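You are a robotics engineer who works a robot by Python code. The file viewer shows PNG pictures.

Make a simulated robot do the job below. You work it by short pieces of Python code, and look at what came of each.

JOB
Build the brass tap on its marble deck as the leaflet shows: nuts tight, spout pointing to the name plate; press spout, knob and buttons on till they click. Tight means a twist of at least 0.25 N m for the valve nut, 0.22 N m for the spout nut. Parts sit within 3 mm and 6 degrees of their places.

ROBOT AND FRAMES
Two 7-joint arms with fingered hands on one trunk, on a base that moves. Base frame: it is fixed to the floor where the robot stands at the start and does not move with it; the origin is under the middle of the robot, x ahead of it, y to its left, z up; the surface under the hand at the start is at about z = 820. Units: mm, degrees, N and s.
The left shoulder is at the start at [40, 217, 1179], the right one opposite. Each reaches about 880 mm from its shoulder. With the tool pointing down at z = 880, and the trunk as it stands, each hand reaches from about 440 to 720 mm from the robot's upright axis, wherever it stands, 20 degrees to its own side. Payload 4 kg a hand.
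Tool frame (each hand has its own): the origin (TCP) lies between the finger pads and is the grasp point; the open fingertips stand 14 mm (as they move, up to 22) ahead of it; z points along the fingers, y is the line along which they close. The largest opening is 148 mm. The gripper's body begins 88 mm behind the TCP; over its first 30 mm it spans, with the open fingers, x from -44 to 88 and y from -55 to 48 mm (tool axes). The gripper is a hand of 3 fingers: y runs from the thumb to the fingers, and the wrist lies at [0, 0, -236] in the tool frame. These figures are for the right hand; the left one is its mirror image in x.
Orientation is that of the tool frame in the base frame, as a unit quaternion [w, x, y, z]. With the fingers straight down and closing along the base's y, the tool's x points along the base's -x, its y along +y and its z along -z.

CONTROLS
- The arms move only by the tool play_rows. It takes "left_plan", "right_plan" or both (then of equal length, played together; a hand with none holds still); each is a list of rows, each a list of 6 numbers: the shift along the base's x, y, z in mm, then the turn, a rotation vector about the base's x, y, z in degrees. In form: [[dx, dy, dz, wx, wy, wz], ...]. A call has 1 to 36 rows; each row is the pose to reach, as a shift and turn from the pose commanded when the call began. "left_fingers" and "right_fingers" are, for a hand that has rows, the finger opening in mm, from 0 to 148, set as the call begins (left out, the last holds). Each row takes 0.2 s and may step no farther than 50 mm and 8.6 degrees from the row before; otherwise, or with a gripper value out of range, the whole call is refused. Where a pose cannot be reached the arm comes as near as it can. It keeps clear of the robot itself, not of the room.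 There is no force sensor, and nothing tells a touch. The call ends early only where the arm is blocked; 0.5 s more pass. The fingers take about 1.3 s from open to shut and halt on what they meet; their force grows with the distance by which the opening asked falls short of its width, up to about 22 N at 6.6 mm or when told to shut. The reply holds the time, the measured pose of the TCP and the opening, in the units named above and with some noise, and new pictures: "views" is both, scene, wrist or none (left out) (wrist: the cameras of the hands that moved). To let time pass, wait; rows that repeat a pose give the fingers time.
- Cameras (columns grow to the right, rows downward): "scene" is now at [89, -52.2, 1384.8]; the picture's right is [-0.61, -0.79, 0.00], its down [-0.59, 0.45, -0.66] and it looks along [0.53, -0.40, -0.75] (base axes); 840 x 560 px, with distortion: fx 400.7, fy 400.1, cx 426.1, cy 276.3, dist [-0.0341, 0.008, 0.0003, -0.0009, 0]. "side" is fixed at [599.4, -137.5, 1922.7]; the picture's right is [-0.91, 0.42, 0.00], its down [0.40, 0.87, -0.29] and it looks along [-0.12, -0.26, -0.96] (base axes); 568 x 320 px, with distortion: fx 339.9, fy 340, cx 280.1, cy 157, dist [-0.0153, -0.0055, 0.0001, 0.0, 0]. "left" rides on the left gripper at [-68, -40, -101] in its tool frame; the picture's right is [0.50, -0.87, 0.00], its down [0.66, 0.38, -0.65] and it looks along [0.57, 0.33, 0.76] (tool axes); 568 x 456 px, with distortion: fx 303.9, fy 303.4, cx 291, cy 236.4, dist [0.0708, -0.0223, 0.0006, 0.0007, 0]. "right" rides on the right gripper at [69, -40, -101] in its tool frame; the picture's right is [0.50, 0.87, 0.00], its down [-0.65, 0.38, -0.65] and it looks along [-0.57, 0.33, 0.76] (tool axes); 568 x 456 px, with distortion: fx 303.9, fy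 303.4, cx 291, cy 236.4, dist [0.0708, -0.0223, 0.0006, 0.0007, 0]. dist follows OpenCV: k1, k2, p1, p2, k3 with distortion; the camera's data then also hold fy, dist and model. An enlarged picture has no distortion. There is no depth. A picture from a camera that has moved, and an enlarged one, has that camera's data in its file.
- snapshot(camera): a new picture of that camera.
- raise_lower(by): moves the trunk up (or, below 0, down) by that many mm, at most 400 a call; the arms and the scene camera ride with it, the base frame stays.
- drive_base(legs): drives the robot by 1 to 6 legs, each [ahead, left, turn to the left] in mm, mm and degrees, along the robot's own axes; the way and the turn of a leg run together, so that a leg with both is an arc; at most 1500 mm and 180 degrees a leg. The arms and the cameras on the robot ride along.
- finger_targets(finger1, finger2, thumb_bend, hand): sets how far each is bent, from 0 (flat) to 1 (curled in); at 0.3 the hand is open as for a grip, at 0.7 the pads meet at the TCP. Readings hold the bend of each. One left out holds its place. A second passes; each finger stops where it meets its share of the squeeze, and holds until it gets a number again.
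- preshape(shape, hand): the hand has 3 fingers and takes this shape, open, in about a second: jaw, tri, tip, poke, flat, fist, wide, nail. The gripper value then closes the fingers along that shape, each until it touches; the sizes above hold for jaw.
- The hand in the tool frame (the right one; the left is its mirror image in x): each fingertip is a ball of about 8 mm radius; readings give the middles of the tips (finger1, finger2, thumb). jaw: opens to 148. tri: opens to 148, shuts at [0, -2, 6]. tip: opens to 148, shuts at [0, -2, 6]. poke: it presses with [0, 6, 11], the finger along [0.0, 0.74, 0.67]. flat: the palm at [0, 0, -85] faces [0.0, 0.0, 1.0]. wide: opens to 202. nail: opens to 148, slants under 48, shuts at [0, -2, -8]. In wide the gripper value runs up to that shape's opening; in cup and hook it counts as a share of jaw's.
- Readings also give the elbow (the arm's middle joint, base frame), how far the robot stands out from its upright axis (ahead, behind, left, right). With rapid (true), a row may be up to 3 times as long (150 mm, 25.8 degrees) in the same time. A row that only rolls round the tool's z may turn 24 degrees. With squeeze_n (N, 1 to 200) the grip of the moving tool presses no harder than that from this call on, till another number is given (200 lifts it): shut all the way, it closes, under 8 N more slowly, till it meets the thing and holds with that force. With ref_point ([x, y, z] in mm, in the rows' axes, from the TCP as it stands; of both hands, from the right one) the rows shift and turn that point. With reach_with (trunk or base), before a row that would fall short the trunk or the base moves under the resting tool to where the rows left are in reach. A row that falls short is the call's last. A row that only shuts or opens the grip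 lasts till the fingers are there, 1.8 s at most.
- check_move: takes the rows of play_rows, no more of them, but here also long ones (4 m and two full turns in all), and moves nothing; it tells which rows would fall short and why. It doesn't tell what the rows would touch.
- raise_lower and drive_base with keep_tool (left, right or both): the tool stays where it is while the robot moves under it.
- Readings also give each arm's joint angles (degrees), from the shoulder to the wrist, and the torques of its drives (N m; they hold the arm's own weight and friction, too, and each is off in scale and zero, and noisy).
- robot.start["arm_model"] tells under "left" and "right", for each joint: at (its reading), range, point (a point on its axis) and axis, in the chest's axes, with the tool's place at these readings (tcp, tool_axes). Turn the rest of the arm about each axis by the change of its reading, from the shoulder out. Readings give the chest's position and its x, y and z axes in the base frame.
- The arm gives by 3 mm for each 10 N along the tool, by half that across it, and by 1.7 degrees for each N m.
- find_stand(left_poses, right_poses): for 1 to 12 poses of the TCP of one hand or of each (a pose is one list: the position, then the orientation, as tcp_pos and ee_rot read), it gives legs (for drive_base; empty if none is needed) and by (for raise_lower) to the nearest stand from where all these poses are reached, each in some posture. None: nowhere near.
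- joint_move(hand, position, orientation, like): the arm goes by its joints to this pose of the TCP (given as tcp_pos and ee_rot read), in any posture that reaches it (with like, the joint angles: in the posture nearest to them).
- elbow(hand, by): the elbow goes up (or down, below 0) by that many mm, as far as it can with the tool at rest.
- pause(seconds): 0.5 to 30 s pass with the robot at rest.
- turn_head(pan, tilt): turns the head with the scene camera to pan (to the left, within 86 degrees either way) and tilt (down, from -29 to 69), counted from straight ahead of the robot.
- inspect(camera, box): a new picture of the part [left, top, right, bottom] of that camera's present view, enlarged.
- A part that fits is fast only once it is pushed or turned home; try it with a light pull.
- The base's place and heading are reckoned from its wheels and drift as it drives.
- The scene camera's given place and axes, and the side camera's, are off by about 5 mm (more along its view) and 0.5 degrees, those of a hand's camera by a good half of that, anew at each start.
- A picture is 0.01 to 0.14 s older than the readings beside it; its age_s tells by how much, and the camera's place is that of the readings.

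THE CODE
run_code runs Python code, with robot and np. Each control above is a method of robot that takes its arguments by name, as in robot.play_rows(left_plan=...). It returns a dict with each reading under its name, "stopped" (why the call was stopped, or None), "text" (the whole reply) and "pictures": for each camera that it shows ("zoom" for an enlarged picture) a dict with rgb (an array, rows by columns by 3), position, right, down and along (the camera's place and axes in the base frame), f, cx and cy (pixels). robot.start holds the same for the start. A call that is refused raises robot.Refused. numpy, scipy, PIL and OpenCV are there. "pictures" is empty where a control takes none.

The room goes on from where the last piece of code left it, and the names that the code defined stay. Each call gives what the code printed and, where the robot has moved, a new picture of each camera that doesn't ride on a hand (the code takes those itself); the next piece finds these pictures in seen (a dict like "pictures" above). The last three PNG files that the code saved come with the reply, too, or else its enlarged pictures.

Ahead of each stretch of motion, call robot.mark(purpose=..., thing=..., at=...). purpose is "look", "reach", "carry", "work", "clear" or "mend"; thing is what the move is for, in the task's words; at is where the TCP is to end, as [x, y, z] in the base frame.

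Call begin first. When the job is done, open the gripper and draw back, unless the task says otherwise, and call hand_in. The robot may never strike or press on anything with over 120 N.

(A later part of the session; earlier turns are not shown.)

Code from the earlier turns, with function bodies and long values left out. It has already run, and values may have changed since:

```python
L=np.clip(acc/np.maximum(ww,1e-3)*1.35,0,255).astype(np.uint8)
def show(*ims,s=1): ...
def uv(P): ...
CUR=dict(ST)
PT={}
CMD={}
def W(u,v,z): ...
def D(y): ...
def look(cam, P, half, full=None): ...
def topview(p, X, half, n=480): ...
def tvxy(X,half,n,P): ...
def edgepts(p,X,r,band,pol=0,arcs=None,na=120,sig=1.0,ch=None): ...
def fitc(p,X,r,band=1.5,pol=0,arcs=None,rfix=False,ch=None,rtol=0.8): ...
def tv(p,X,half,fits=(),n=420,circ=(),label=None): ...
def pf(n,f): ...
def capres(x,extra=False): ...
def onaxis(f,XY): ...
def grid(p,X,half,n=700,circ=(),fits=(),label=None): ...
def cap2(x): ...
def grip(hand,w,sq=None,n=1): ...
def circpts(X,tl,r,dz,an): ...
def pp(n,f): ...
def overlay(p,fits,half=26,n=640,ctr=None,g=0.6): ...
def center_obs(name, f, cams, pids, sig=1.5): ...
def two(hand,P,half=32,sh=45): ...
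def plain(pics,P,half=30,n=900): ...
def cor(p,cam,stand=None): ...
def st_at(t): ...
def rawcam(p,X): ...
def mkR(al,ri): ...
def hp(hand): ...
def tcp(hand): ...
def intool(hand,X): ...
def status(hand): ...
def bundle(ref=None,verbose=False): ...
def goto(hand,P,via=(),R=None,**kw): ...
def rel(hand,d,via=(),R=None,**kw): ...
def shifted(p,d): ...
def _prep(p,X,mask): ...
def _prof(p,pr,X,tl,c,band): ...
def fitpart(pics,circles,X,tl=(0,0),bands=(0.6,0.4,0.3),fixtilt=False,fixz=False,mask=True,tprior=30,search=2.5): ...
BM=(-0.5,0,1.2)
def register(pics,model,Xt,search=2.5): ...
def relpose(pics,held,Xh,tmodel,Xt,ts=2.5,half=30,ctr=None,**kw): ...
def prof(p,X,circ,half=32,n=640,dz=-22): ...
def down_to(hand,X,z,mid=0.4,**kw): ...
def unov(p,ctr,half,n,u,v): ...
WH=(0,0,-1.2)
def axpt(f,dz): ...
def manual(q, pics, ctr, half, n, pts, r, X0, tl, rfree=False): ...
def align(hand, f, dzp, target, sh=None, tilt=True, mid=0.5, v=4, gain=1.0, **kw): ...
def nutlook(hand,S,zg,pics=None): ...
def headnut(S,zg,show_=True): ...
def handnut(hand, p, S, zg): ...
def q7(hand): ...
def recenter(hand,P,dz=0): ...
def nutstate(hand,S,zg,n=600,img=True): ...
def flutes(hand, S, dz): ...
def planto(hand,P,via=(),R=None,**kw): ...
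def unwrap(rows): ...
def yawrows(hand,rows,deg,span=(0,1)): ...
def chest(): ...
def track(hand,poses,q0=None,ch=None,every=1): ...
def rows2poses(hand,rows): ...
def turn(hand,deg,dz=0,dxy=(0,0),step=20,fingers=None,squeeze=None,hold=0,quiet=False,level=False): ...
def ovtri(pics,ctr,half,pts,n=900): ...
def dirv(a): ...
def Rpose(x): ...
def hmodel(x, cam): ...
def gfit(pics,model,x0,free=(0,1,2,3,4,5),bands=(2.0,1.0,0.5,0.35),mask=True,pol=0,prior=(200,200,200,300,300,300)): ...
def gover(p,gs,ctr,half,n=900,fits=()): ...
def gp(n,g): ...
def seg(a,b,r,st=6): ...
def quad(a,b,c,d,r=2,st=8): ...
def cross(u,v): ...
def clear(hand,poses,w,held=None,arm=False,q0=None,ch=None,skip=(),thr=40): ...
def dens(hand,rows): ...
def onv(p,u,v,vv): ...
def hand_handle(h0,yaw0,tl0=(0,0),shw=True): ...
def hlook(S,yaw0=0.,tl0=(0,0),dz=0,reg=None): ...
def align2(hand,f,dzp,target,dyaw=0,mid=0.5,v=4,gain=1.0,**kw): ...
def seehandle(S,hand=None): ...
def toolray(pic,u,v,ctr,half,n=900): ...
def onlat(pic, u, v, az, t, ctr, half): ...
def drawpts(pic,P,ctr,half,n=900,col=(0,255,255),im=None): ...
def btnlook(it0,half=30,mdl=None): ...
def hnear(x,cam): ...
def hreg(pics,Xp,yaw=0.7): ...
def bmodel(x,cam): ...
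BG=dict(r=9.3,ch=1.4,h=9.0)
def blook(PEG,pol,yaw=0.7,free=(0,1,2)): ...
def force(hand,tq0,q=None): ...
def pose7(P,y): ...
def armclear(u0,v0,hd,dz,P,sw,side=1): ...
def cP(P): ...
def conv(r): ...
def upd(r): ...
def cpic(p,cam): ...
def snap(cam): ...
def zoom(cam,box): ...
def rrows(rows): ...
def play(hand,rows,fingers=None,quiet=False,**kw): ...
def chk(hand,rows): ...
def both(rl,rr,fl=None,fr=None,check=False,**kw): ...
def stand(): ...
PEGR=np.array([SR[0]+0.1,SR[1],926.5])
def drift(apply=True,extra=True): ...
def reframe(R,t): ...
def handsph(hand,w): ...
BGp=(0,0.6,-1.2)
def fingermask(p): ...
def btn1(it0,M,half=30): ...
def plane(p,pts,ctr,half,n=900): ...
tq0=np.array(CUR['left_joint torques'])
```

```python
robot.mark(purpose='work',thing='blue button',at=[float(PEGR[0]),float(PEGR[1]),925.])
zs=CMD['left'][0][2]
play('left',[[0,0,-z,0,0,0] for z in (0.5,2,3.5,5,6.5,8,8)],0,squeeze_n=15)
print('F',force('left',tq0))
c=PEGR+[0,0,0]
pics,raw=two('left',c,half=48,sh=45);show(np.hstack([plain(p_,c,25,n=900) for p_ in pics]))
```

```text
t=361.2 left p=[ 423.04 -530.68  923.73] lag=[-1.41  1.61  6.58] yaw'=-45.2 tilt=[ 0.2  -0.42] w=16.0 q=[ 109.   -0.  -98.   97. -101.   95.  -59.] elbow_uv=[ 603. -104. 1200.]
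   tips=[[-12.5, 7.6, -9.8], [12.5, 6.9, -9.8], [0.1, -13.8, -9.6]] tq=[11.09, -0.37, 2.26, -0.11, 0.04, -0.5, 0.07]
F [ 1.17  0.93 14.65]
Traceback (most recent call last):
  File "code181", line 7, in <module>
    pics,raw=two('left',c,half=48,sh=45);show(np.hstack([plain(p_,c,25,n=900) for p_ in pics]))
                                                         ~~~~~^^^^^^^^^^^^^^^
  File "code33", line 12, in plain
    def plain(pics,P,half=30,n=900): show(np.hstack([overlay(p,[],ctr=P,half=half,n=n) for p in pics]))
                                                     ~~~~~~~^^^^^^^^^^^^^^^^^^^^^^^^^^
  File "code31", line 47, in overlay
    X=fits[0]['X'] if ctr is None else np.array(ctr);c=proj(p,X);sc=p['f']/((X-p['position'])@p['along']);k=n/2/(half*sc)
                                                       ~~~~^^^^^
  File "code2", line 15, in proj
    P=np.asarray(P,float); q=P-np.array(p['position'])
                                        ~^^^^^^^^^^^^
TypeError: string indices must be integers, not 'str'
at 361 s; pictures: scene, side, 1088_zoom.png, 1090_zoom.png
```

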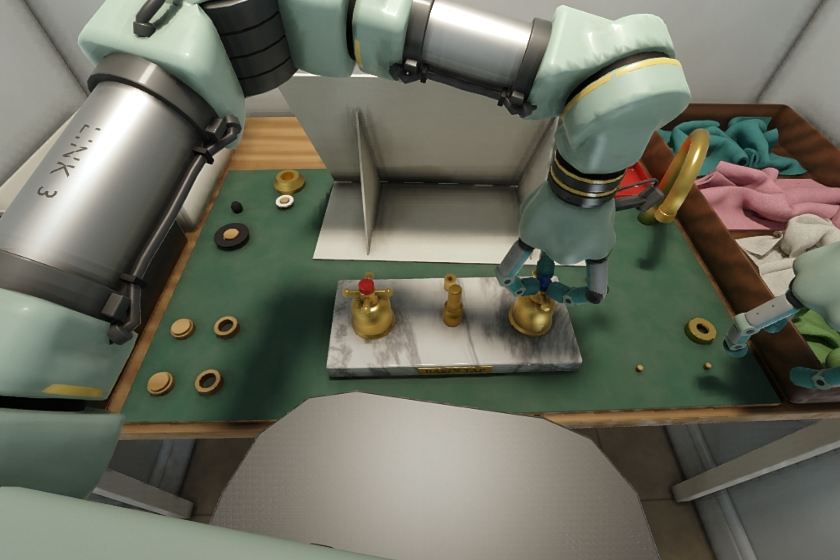

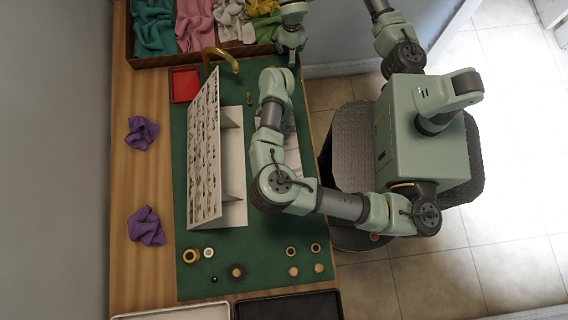

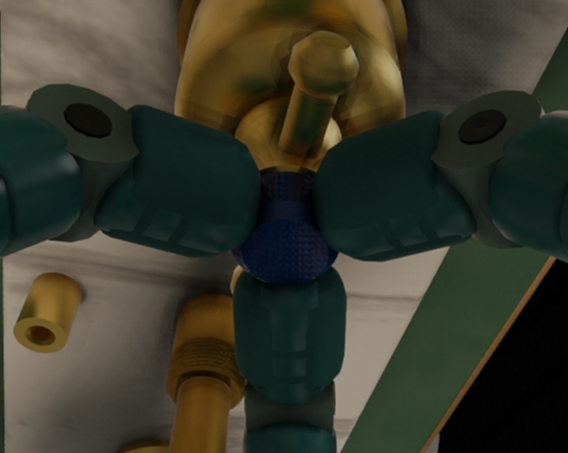

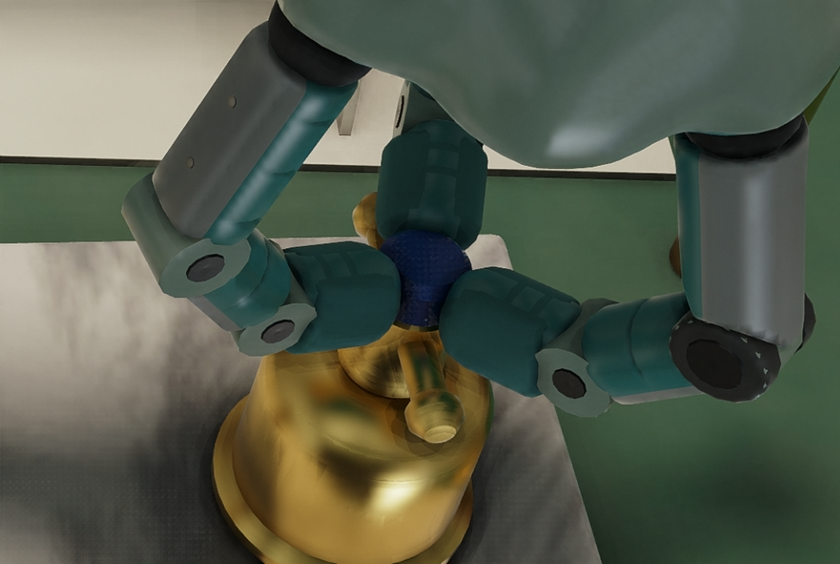

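```python
c=PEGR-[0,0,10]
a0=cor(look('scene',c,45),'scene')
play('left',[[0,0,z,0,0,0] for z in (3,6,8.5,10.5)])
print('F',force('left',tq0))
a1=cor(look('scene',c,45),'scene')
plain([a0,a1],c,28)
```

```text
t=362.4 left p=[ 422.19 -532.15  927.86] lag=[-2.81  1.91 -2.12] yaw'=-45.2 tilt=[ 0.13 -0.18] w=14.6 q=[ 109.   -0.  -98.   97. -101.   96.  -60.] elbow_uv=[ 604. -104. 1206.]
   tips=[[-12.8, 7.1, -9.4], [13.1, 7.0, -9.5], [-0.1, -13.9, -8.7]] tq=[18.04, 2.34, 6.97, -1.76, -0.01, -0.3, 0.05]
F [ 0.26 -0.31 -3.61]
at 362 s; pictures: scene, side, p0198.png
```

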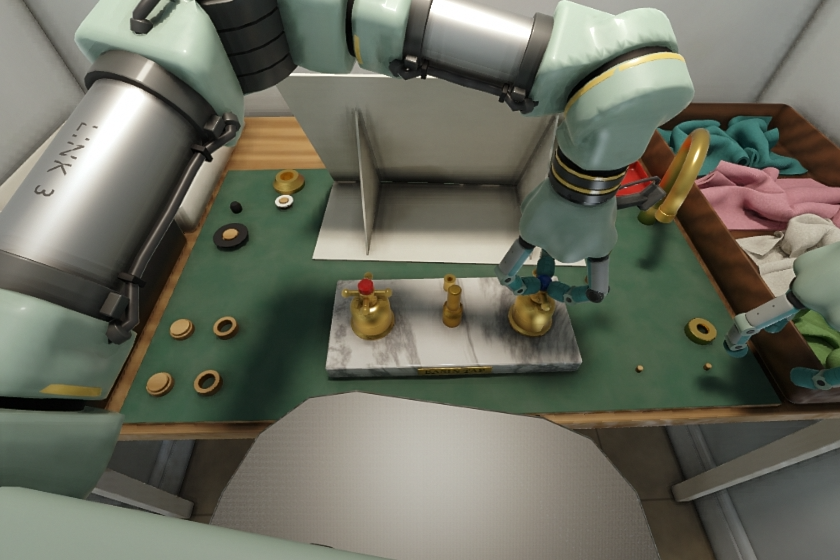

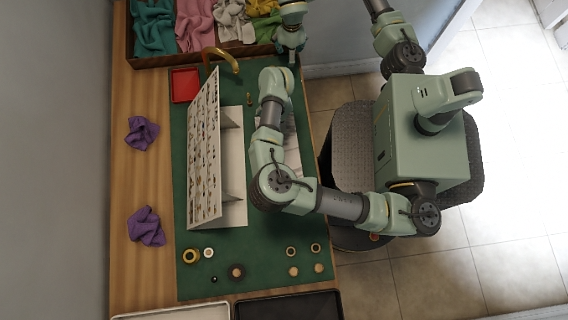

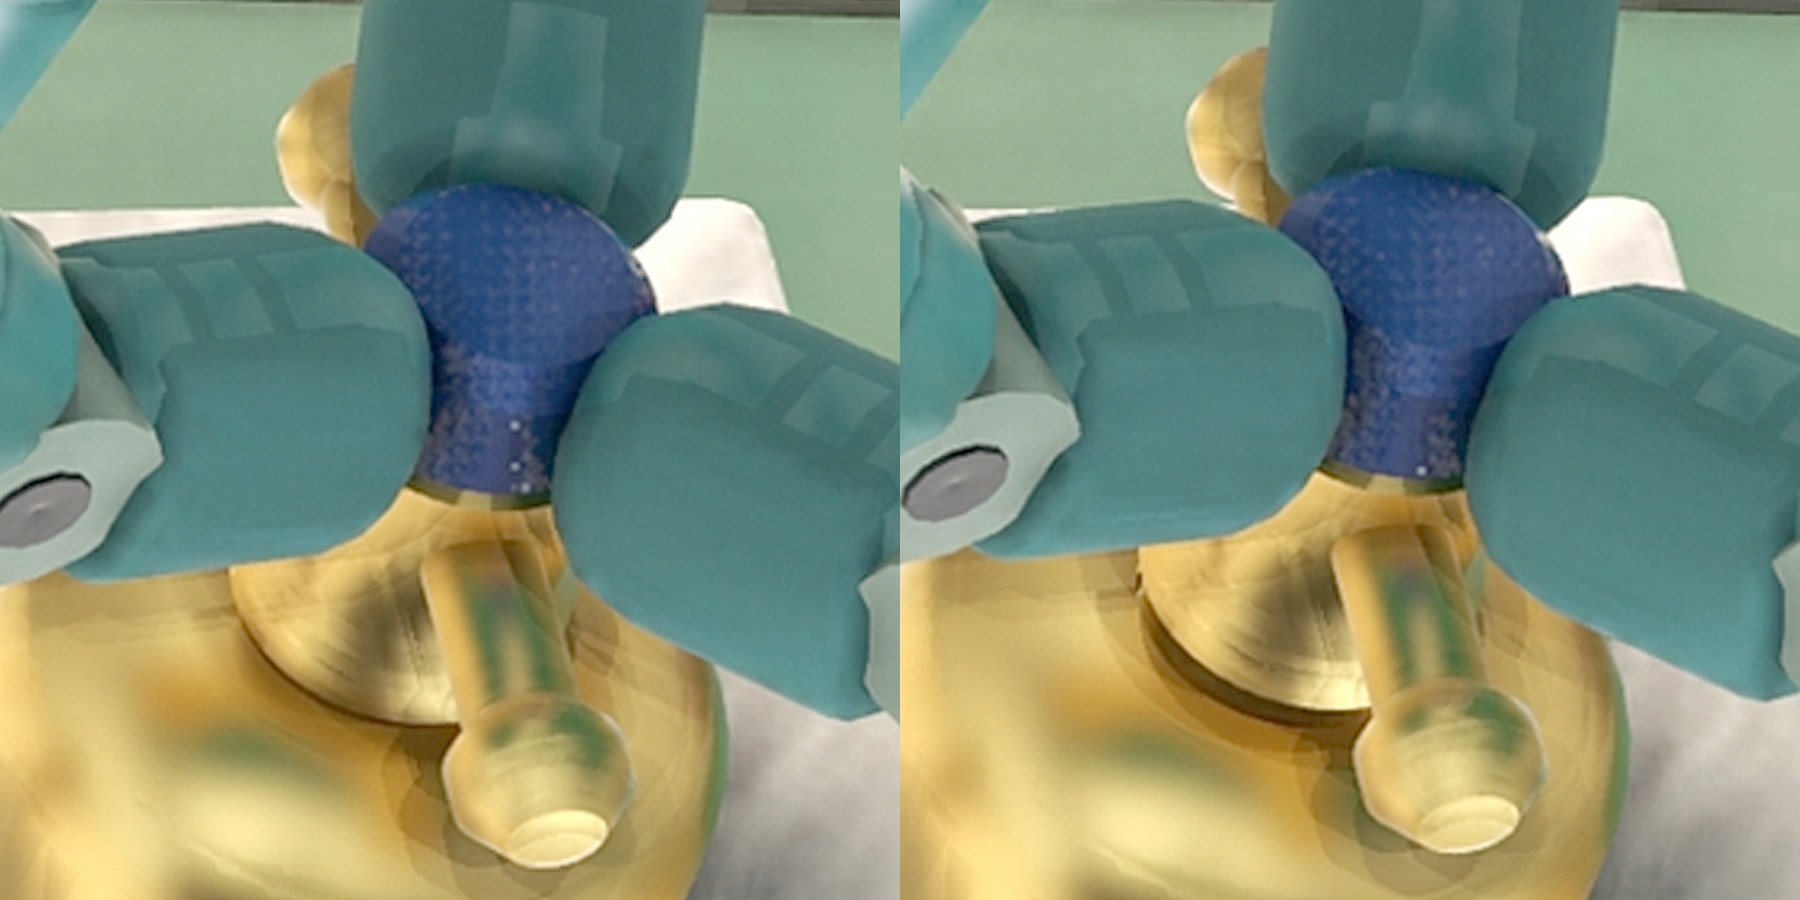

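```python
play('left',[[0.6,0,-z,0,0,0] for z in (1.5,3.2,4.8,5.3)])
print('F',force('left',tq0))
robot.mark(purpose='clear',thing='blue button',at=[float(PEGR[0]),float(PEGR[1]),960.])
play('left',[[0,0,0,0,0,0],[0,0,0.5,0,0,0]],28)
a1=cor(look('scene',c,45),'scene')
plain([a0,a1],c,28)
```

```text
t=363.5 left p=[ 424.28 -531.97  925.36] lag=[-0.91  2.31  1.48] yaw'=-45.2 tilt=[ 0.19 -0.19] w=14.9 q=[ 109.   -0.  -98.   97. -101.   95.  -59.] elbow_uv=[ 603. -102. 1202.]
   tips=[[-12.8, 7.1, -9.4], [13.1, 7.0, -9.5], [-0.1, -13.9, -8.7]] tq=[15.37, 1.13, 5.06, -1.34, -0.11, -0.38, 0.0]
F [0.1  0.27 3.52]
t=365.0 left p=[ 423.13 -530.69  923.49] lag=[-0.91  1.91 -0.82] yaw'=-45.2 tilt=[ 0.15 -0.09] w=27.5 q=[ 109.   -0.  -98.   97. -101.   95.  -59.] elbow_uv=[ 603. -102. 1201.]
   tips=[[-19.6, 10.6, -7.9], [19.0, 11.3, -8.1], [0.1, -21.7, -7.7]] tq=[17.45, 1.57, 6.11, -1.39, -0.06, -0.21, 0.05]
at 365 s; pictures: scene, side, p0199.png
```

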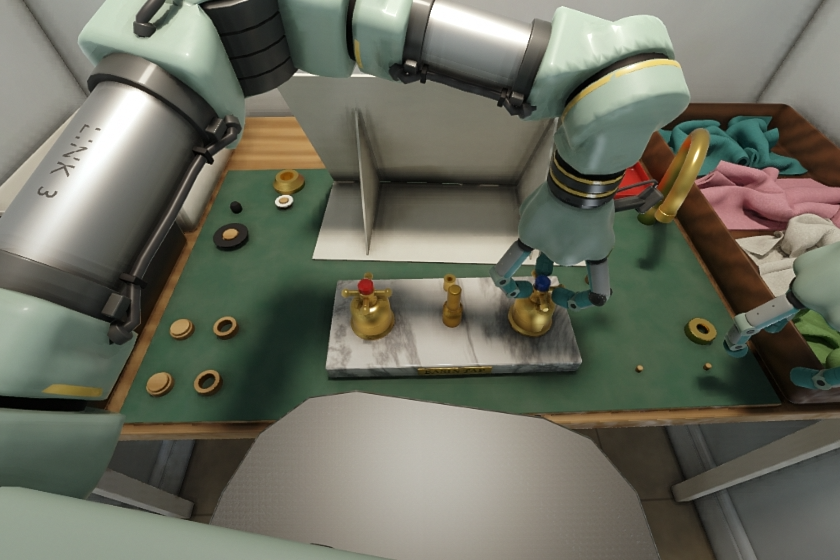

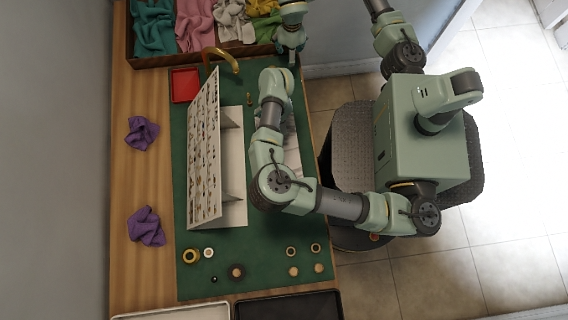

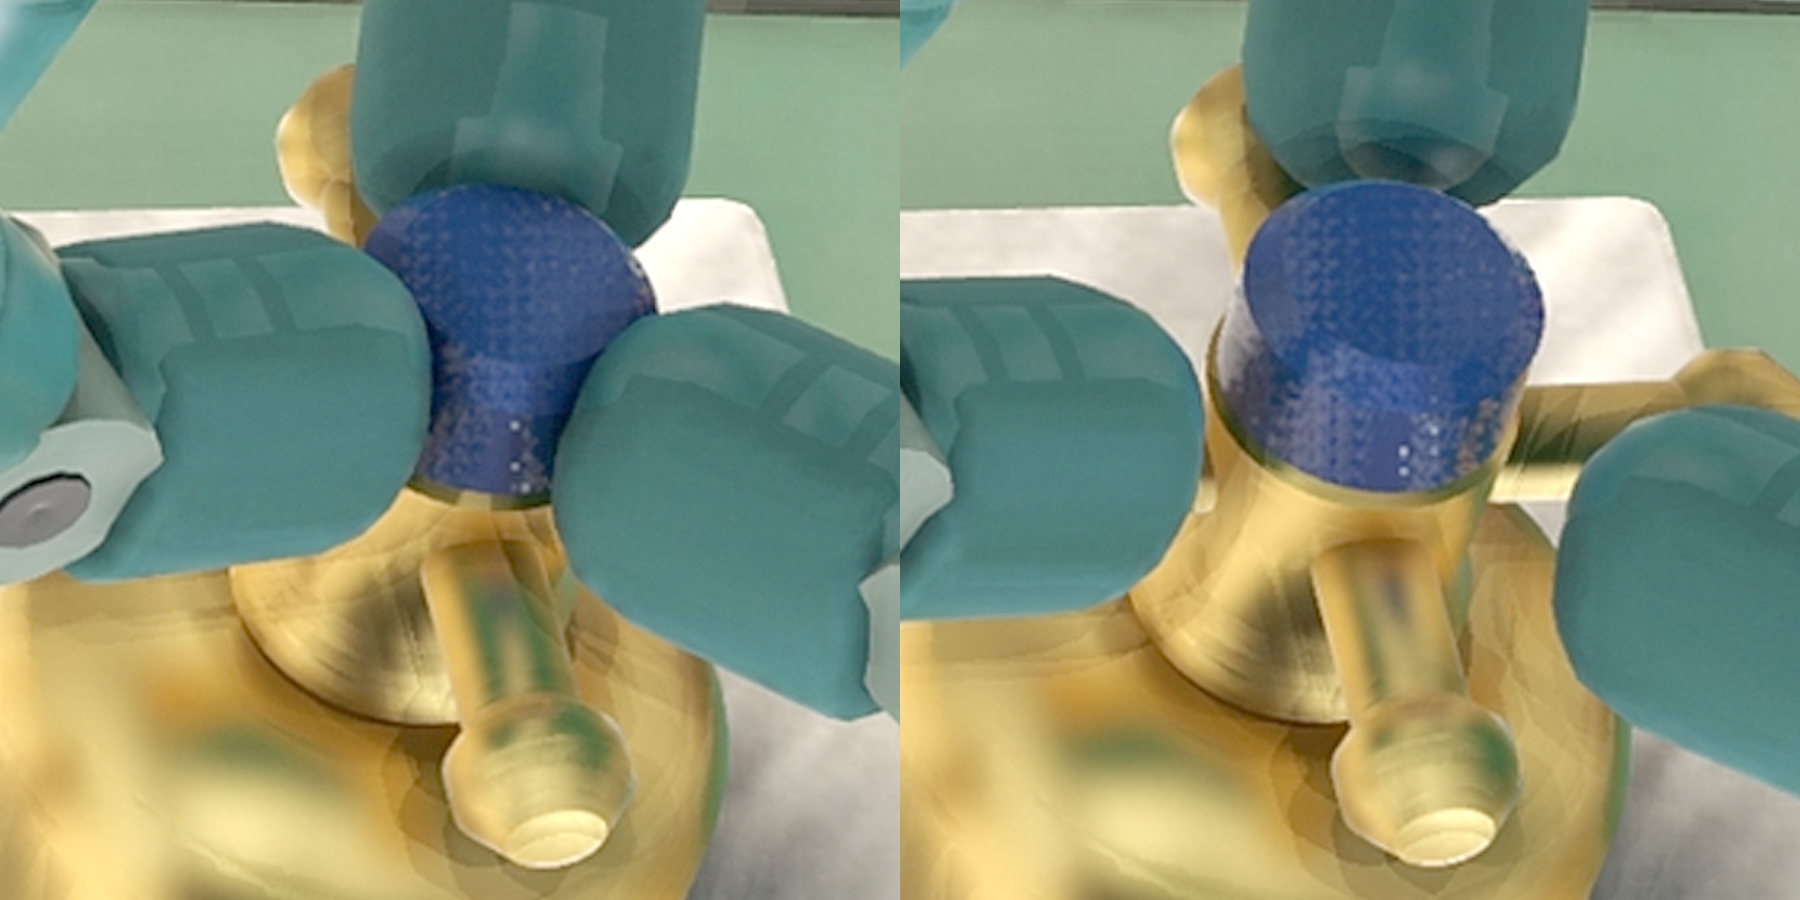

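```python
print(type(L), getattr(L,'shape',None), getattr(L,'size',None))
try:
    show(np.array(L) if not isinstance(L,dict) else L['rgb'])
except Exception as e: print(e)
print({k:(np.round(v,1).tolist(),uv(v).round(1).tolist()) for k,v in PT.items()})
ims=[]
for n in ('gasket','flange','white','knob'):
    p=cor(look('scene',PT[n]-[0,0,6],40),'scene');ims.append(overlay(p,[],ctr=PT[n]-[0,0,6],half=38,n=480))
show(np.hstack(ims))
```

```text
<class 'numpy.ndarray'> (1500, 2400, 3) 10800000
{'bellL': ([469.9, -207.1, 872.6], [510.7, -53.5, 872.6]), 'bellR': ([364.6, -629.5, 872.6], [539.6, -487.9, 872.6]), 'cartA': ([552.9, -152.0, 881.0], [572.9, 24.3, 881.0]), 'cartB': ([478.1, -128.8, 881.0], [494.6, 23.5, 881.0]), 'deckBL': ([567.1, -309.3, 853.1], [634.5, -121.1, 853.1]), 'deckBR': ([474.3, -604.0, 853.1], [636.3, -430.1, 853.1]), 'deckFL': ([439.3, -269.3, 853.1], [500.6, -122.1, 853.1]), 'deckFR': ([346.4, -563.6, 853.1], [502.1, -430.8, 853.1]), 'flange': ([837.7, -270.3, 847.0], [880.2, -1.2, 847.0]), 'gasket': ([728.1, -165.7, 839.6], [743.9, 64.8, 839.6]), 'guide': ([504.1, -451.4, 874.6], [618.0, -275.7, 874.6]), 'handA': ([636.8, -124.5, 852.4], [644.4, 76.1, 852.4]), 'handB': ([605.1, -204.5, 852.4], [638.6, -9.7, 852.4]), 'knob': ([797.0, -176.5, 842.5], [812.8, 75.6, 842.5]), 'nutL': ([714.9, -235.4, 844.2], [752.7, -5.6, 844.2]), 'nutR': ([296.9, -688.6, 844.2], [493.2, -564.9, 844.2]), 'peg1': ([321.9, -640.3, 833.1], [502.3, -511.2, 833.1]), 'peg2': ([294.8, -726.1, 833.0], [502.7, -601.2, 833.0]), 'post': ([454.2, -435.6, 920.0], [565.6, -275.9, 920.0]), 'red': ([540.2, -69.0, 834.4], [535.5, 99.4, 834.4]), 'ringA': ([570.6, -94.6, 838.4], [572.2, 84.3, 838.4]), 'ringB': ([496.5, -71.1, 838.4], [494.5, 84.1, 838.4]), 'rod': ([465.9, -664.8, 911.2],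 [646.8, -490.6, 911.2]), 'seatL': ([485.2, -339.1, 881.2], [565.7, -174.5, 881.2]), 'seatR': ([423.7, -532.6, 881.3], [566.3, -377.6, 881.3]), 'snut': ([339.1, -753.6, 838.8], [553.2, -613.8, 838.8]), 'standL': ([641.6, -281.2, 829.5], [696.8, -71.6, 829.5]), 'standR': ([491.8, -673.2, 829.5], [674.1, -490.7, 829.5]), 'white': ([783.2, -256.4, 839.0], [824.0, -4.7, 839.0]), 'blue': ([805.6, -491.0, 835.0], [917.1, -221.2, 835.0])}
at 365 s; pictures: p0201.png
```

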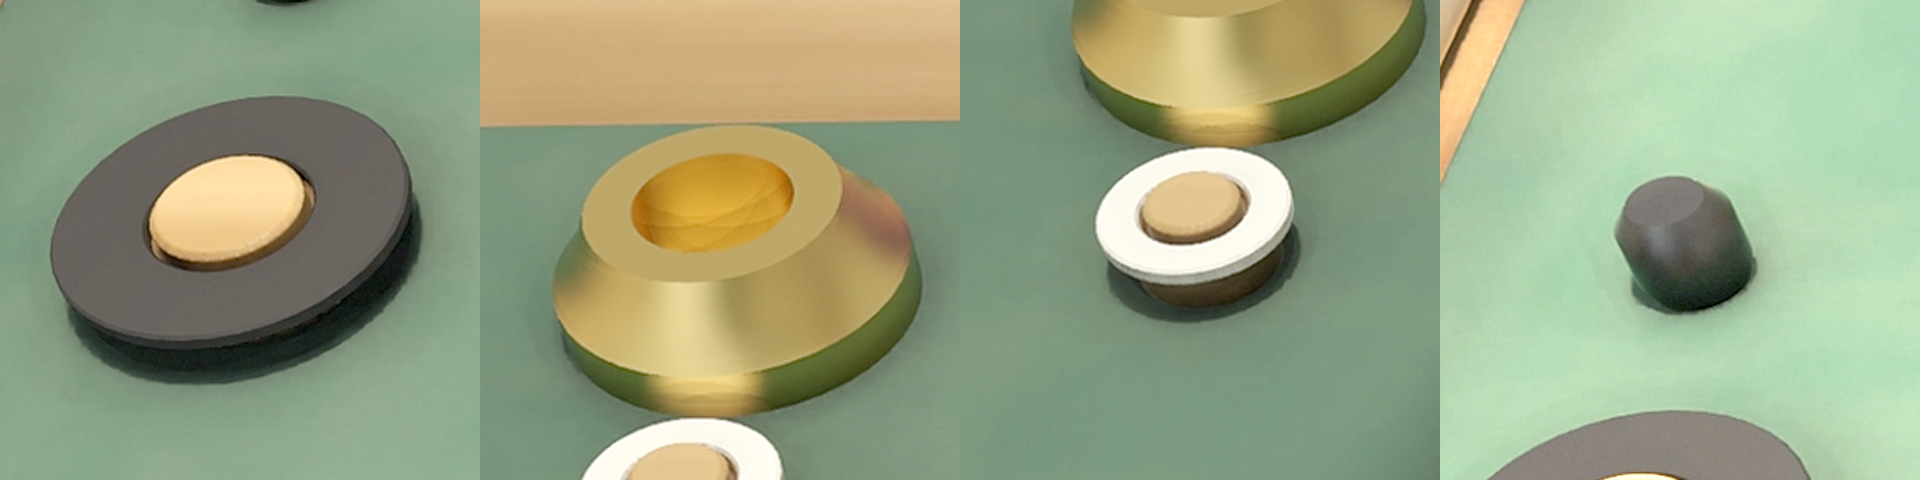

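```python
import cv2
show(cv2.resize(L,(1920,1200),interpolation=cv2.INTER_AREA))
```

```text
at 365 s; pictures: p0202.png
```

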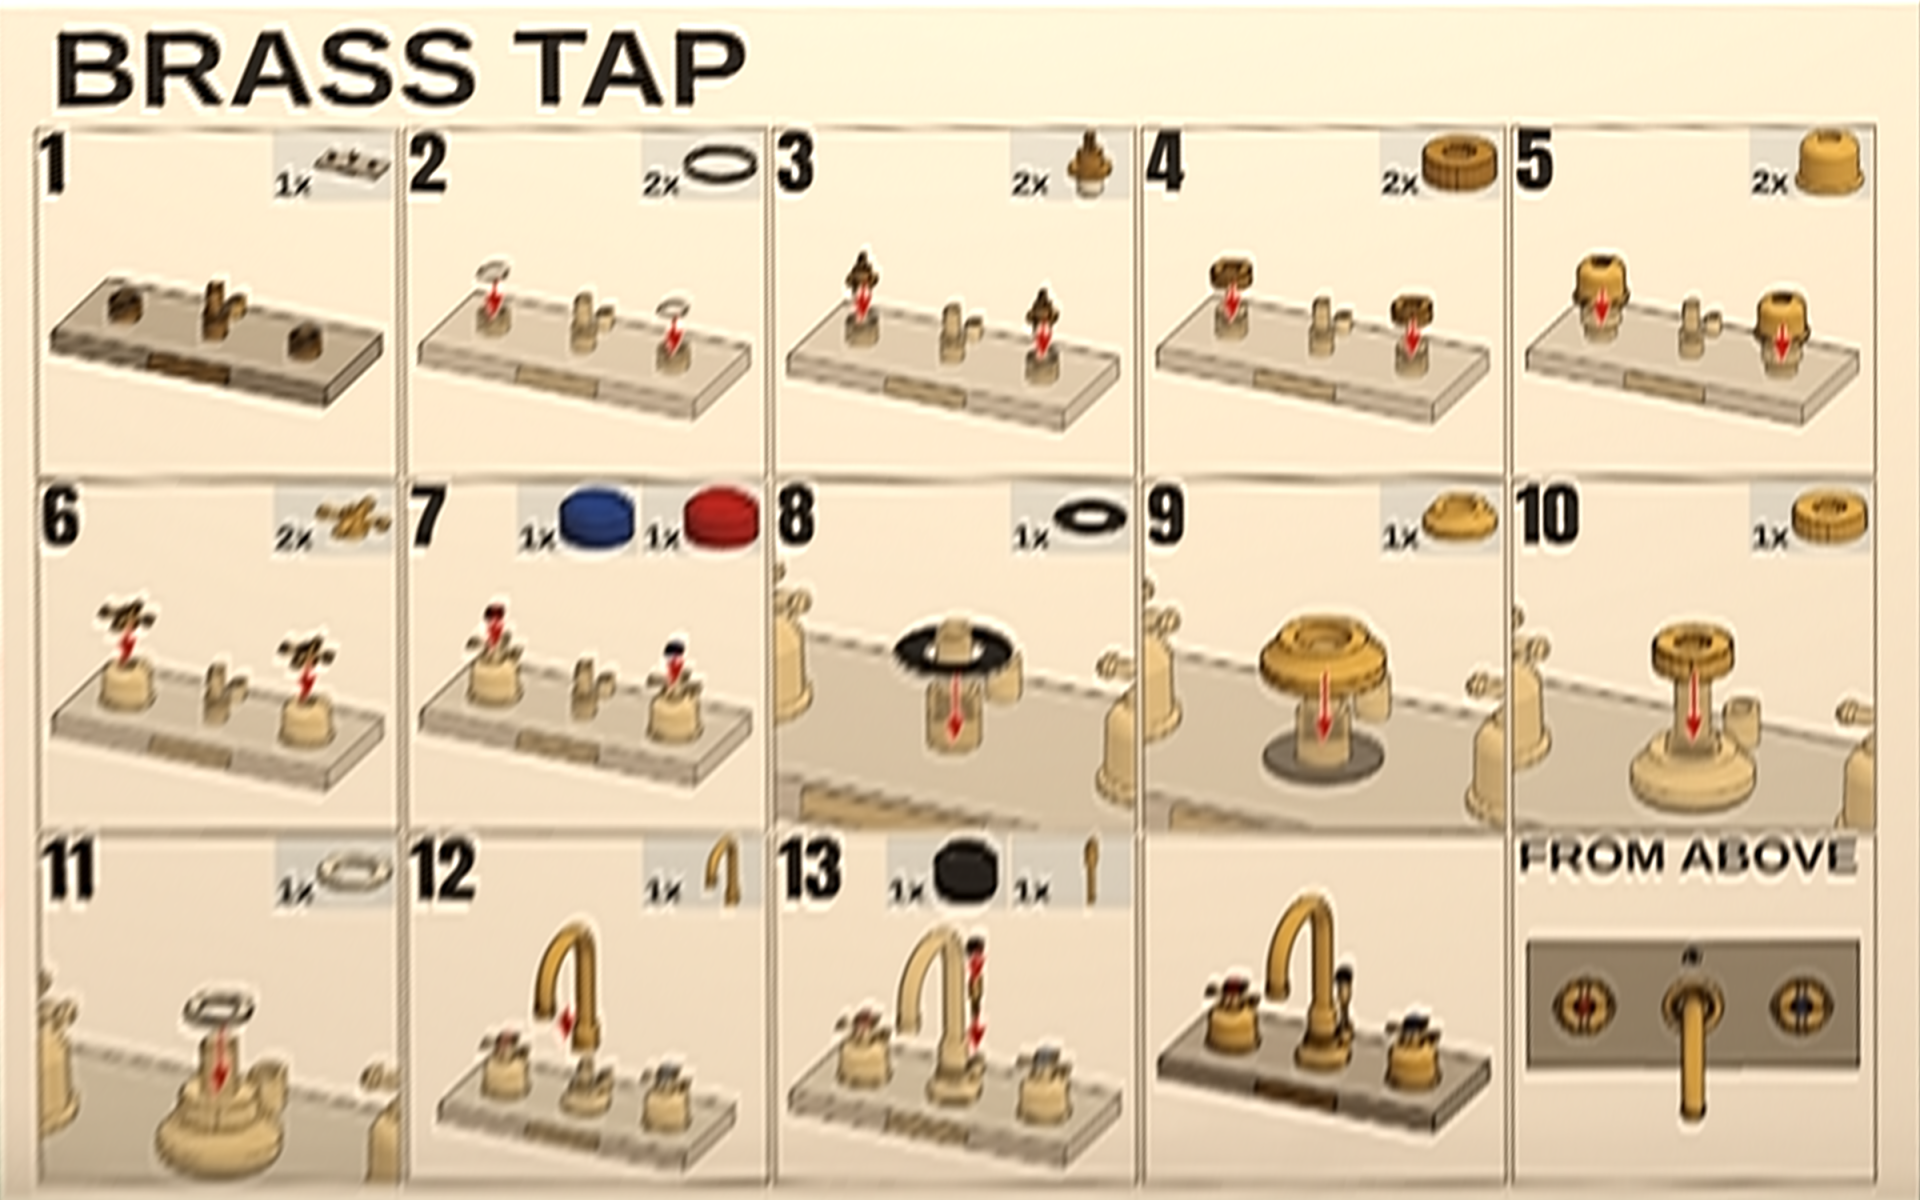

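```python
print(BM,WH)
DK=(1,1,1)
GSK=[(27,0,(180,100),DK),(27,-2.5,(0,70),0),(12.75,0,(0,70),0)]
p=cor(look('scene',PT['gasket'],40),'scene');f=fitpart([p],[(27,0,(180,100),DK)],PT['gasket'],fixtilt=True,fixz=True,search=5);pp('gasket',f);im1=overlay(p,[dict(f,circles=[(27,0),(27,-2.5),(12.75,0)])],half=34,n=640);XG=f['X']
p=cor(look('scene',PT['flange'],40),'scene');f=fitpart([p],[(12.75,0,'all',0)],PT['flange'],fixtilt=True,fixz=True,search=5);pp('flange',f);im2=prof(p,f['X'],[(12.75,0),(20,0),(28,-13),(28,-20.5)],half=34,dz=-8);XF=f['X']
p=cor(look('scene',PT['post']-[0,0,30],50),'scene');im3=prof(p,PT['post'],[(7.8,0),(7.8,-32),(12,-32),(12,-66.5)],half=38,dz=-32)
show(np.hstack([im1,im2,im3]))
Rg=D(-108)
rows=planto('left',[XG[0],XG[1],905],via=[[*tcp('left')[:2],962],W(560,-60,965),W(640,55,940)],R=Rg,v=45,blend=45,rspan=(0.12,0.95))
poses=rows2poses('left',rows);b=clear('left',poses,28,arm=True,thr=60);chk('left',rows)
b=clear('left',[(np.array([XG[0],XG[1],905]),Rg)],148,thr=80)
b=clear('left',[(np.array([XG[0],XG[1],847]),Rg)],66,thr=80)
```

```text
(-0.5, 0, 1.2) (0, 0, -1.2)
gasket X [ 727.45 -166.49  839.65] uv [743.52  63.85] tilt [0. 0.] mad 0.044 [(0, 0, 50, -0.04)]
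flange X [ 839.27 -270.68  847.01] uv [881.84  -1.16] tilt [0. 0.] mad 0.165 [(0, 0, 90, -0.17)]
{'valveL': (30.0, 5, [564, -165, 971]), 'post': (39.9, 2, [559, -293, 970]), 'valveR': (13.3, 0, [587, -384, 947])}
16 left hand would fall short: row 14, 15, 16 (row 14: joint 7 at its end (1 is at the shoulder); short by 16.0 mm and 2.0 degrees; another posture of the arm reaches the last pose; with reach_with the robot looks for a place from which the rows are in reach)
{'leaflet': (43.4, 0, [767, -47, 946]), 'blacktray': (48.0, 0, [808, 122, 895])}
{'blacktray': (38.3, 0, [791, 107, 865])}
at 365 s; pictures: scene, side, p0203.png
```

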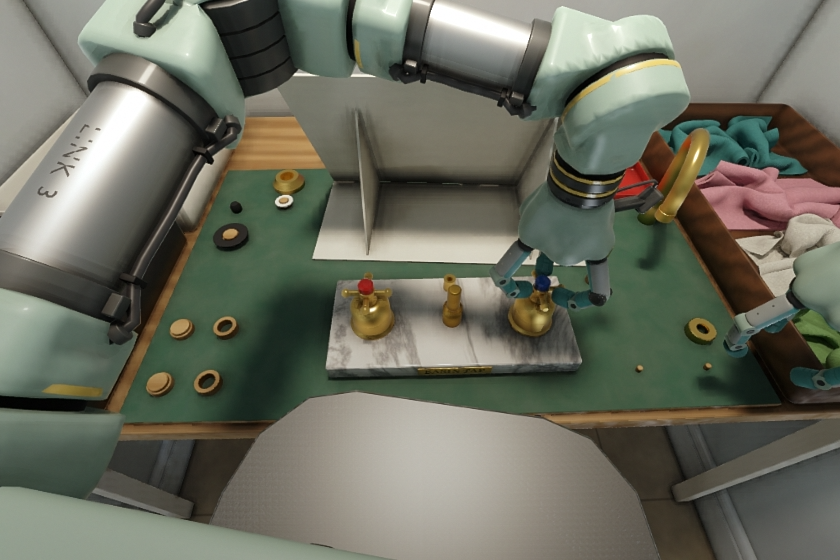

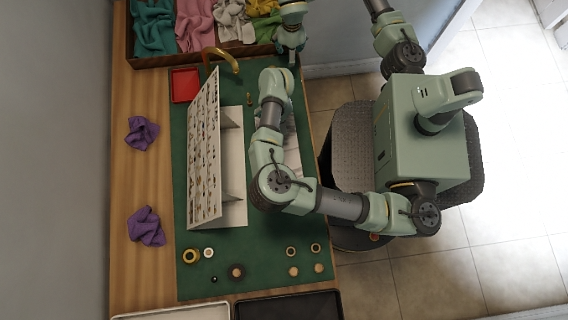

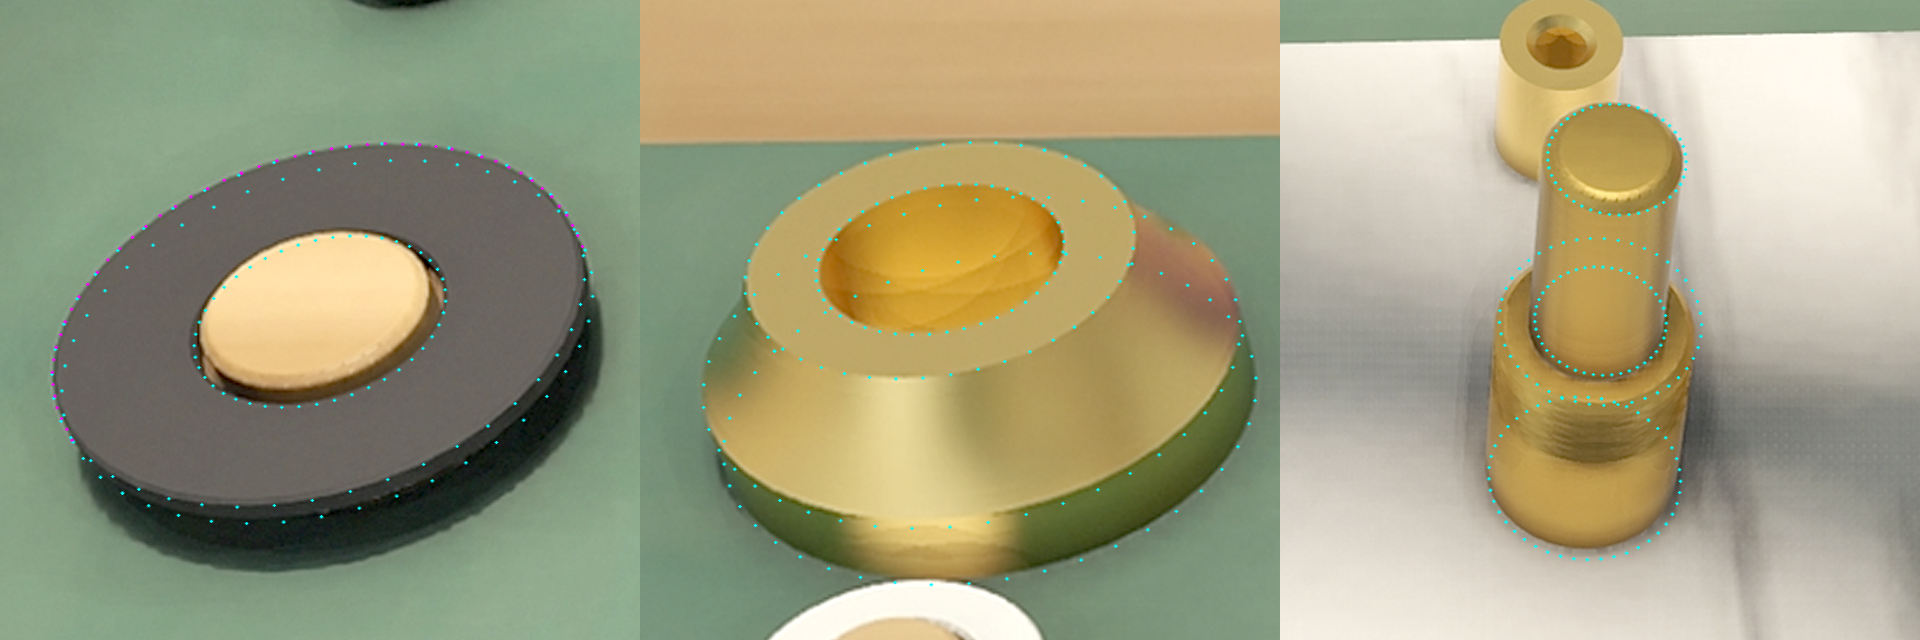

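```python
Rg=D(12)
rows=planto('left',[XG[0],XG[1],905],via=[[*tcp('left')[:2],962],W(556,-60,965),W(625,62,940)],R=Rg,v=45,blend=45,rspan=(0.12,0.95))
poses=rows2poses('left',rows);b=clear('left',poses,28,arm=True,thr=60);chk('left',rows)
print([ (uv(p_).round().tolist()) for p_,_ in poses])
b=clear('left',[(np.array([XG[0],XG[1],905]),Rg)],148,thr=80)
b=clear('left',[(np.array([XG[0],XG[1],847]),Rg)],66,thr=80)
```

```text
{'valveL': (32.6, 5, [582, -183, 971]), 'post': (39.9, 2, [556, -292, 970]), 'valveR': (13.5, 0, [587, -384, 948])}
16 every row is in reach
[[565.0, -378.0, 940.0], [565.0, -357.0, 962.0], [563.0, -314.0, 962.0], [562.0, -270.0, 962.0], [561.0, -227.0, 963.0], [560.0, -184.0, 963.0], [558.0, -140.0, 964.0], [557.0, -97.0, 964.0], [564.0, -54.0, 961.0], [582.0, -15.0, 955.0], [603.0, 22.0, 947.0], [632.0, 52.0, 938.0], [672.0, 61.0, 925.0], [708.0, 62.0, 915.0], [732.0, 62.0, 908.0], [744.0, 63.0, 904.0]]
{'leaflet': (43.4, 0, [767, -47, 946]), 'blacktray': (48.0, 0, [808, 122, 895])}
{'blacktray': (38.3, 0, [791, 107, 865])}
at 365 s; pictures: scene, side
```

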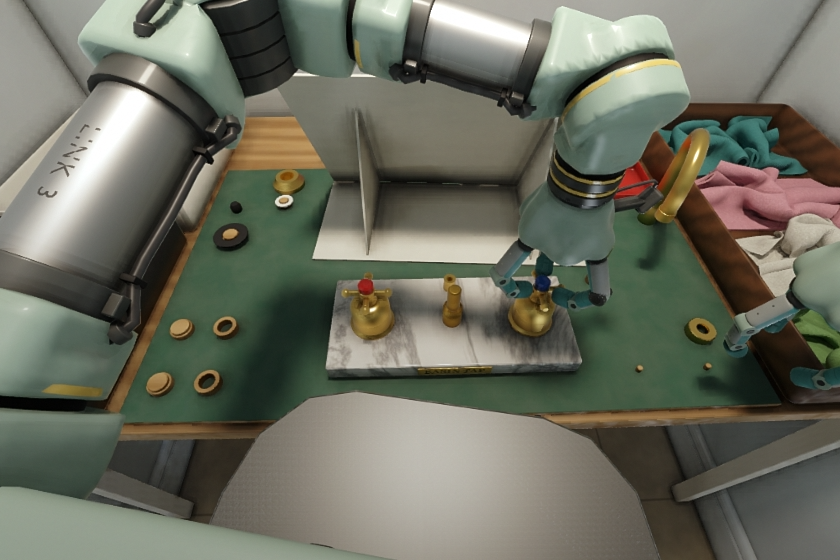

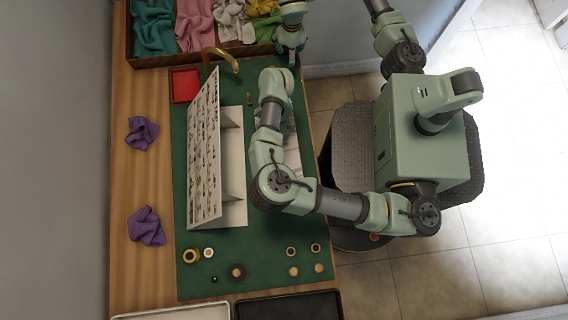

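```python
rows=planto('left',[XG[0],XG[1],905],via=[[*tcp('left')[:2],972],W(556,-60,965),W(625,62,940)],R=Rg,v=42,blend=22,rspan=(0.14,0.95))
print(rows[:4].round(1))
robot.mark(purpose='reach',thing='black gasket',at=[float(XG[0]),float(XG[1]),847.])
play('left',rows)
upd(robot.preshape(shape='jaw',hand='left'));status('left')
pics,raw=two('left',XG,half=45,sh=45)
fs=[fitpart([p_],[(27,0,(180,100),DK),(27,-2,(0,60),0),(12.75,0,(0,70),0)][:(3 if i==0 else 1)],XG,fixtilt=True,fixz=True,search=4) for i,p_ in enumerate(pics)]
for f in fs: pp('gasket',f)
show(np.hstack([overlay(p_,[f],half=36,n=800) for p_,f in zip(pics,fs)]))
```

```text
[[ 0.1  0.4 16.6  0.   0.   0. ]
 [ 3.  10.1 46.2  0.   0.   0. ]
 [14.4 49.6 48.   0.   0.   0.5]
 [25.9 89.4 47.1  0.   0.   5.2]]
t=369.8 left p=[ 728.74 -164.48  905.  ] lag=[-0.04  2.59 -1.12] yaw'=11.9 tilt=[ 0.05 -0.29] w=28.1 q=[ 111.   57. -112.   96. -111.  103.  -64.] elbow_uv=[ 524.  245. 1157.]
   tips=[[-19.6, 10.6, -7.9], [18.7, 11.4, -8.5], [0.1, -21.7, -7.7]] tq=[14.81, -4.36, 6.61, -0.61, -0.03, -0.29, 0.09]
t=370.7 left p=[ 727.84 -164.43  906.55] lag=[-0.44  2.19 -0.52] yaw'=11.9 tilt=[ 0.11 -0.28] w=144.3 q=[ 111.   57. -112.   95. -111.  103.  -65.] elbow_uv=[ 526.  242. 1159.]
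   tips=[[-70.1, 41.1, 5.9], [70.3, 40.5, 6.4], [-0.8, -80.6, 5.4]] tq=[15.33, -4.0, 6.61, -0.74, -0.04, -0.31, 0.06]
gasket X [ 731.4  -165.41  839.65] uv [746.95  66.09] tilt [0. 0.] mad 0.097 [(0, 0, 35, -0.15), (0, 1, 29, -0.06), (0, 2, 32, 0.01)]
gasket X [ 727.46 -166.26  839.65] uv [743.46  64.08] tilt [0. 0.] mad 0.087 [(0, 0, 45, -0.02)]
at 371 s; pictures: scene, side, p0204.png
```

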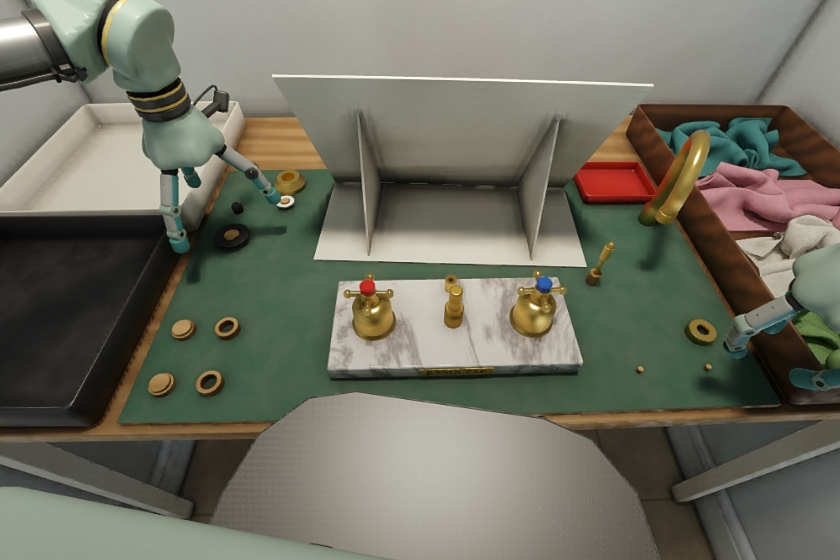

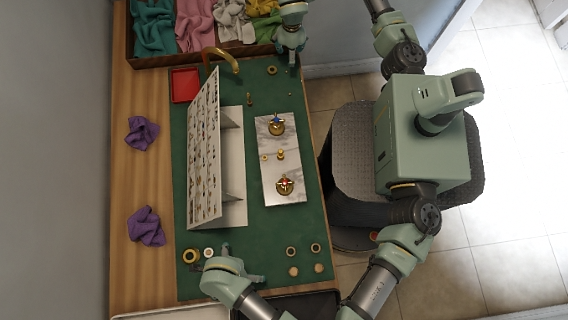

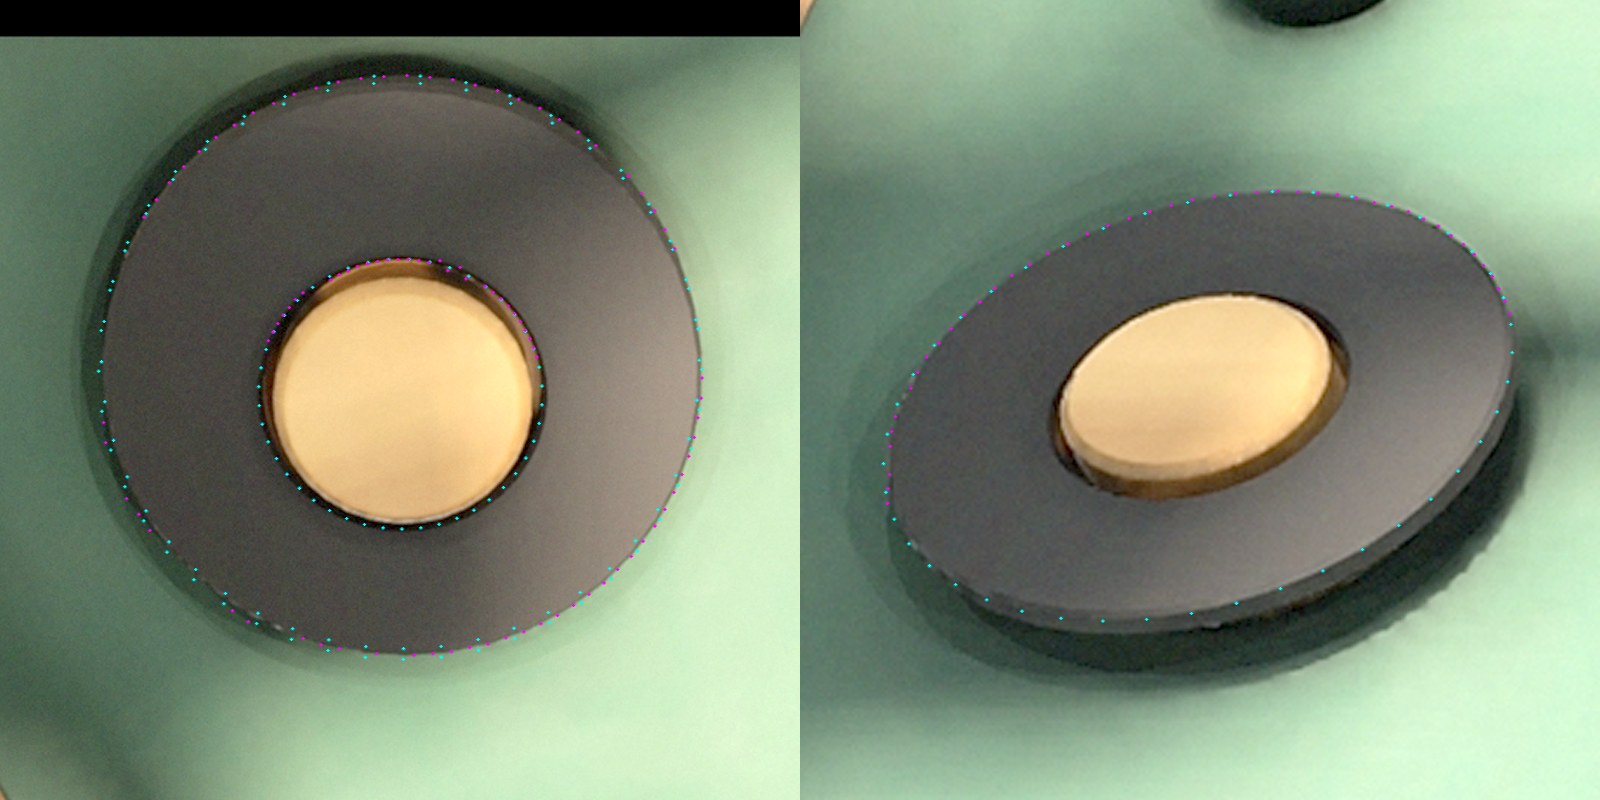

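```python
GSK=[(27,0,(180,80),DK),(27,-2,(0,60),0,[0]),(12.9,0,(0,70),0,[0])]
f=fitpart(pics,GSK,(fs[0]['X']+fs[1]['X'])/2-[0,0,2],fixtilt=True,search=3);pp('2view',f);XG2=f['X'];picsA=pics
down_to('left',XG2,850.5,mid=0.6,v=16,fingers=70)
pics,raw=two('left',XG2,half=50,sh=50)
f=fitpart(pics,GSK,XG2,fixtilt=True,search=3);pp('2view',f);print('intool',intool('left',f['X']))
g=fitpart([picsA[0],pics[0]],[c[:4] for c in GSK],XG2,fixtilt=True,search=3);pp('hand-hand',g);print('intool',intool('left',g['X']))
show(np.hstack([overlay(p_,[f],half=48,n=900) for p_ in pics]))
```

```text
2view X [ 730.46 -165.29  837.23] uv [746.03  65.92] tilt [0. 0.] mad 0.105 [(0, 0, 27, 0.02), (0, 1, 27, 0.12), (0, 2, 24, -0.23), (1, 0, 35, -0.02)]
shift [  2.62  -0.86 -56.05]
t=372.5 left p=[ 729.53 -167.67  849.27] lag=[-1.06  1.85 -0.67] yaw'=11.9 tilt=[ 0.02 -0.36] w=69.8 q=[ 104.   58. -111.   96. -112.   96.  -61.] elbow_uv=[ 529.  243. 1130.]
   tips=[[-33.3, 18.7, 5.7], [33.0, 18.9, 4.4], [0.0, -46.3, 6.2]] tq=[15.0, -2.78, 6.9, -0.21, -0.07, -0.36, 0.11]
2view X [ 729.57 -167.71  840.06] uv [745.91  63.35] tilt [0. 0.] mad 0.136 [(0, 0, 22, 0.0), (0, 1, 27, 0.14), (0, 2, 28, -0.04), (1, 0, 14, -0.03)]
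intool [-0.03  0.02  9.21]
hand-hand X [ 730.95 -165.29  838.18] uv [746.48  66.07] tilt [0. 0.] mad 0.089 [(0, 0, 26, 0.01), (0, 1, 29, 0.01), (0, 2, 31, -0.29), (1, 0, 15, -0.11), (1, 1, 13, 0.07), (1, 2, 15, -0.07)]
intool [-1.15  2.58 11.08]
at 372 s; pictures: scene, side, p0205.png
```

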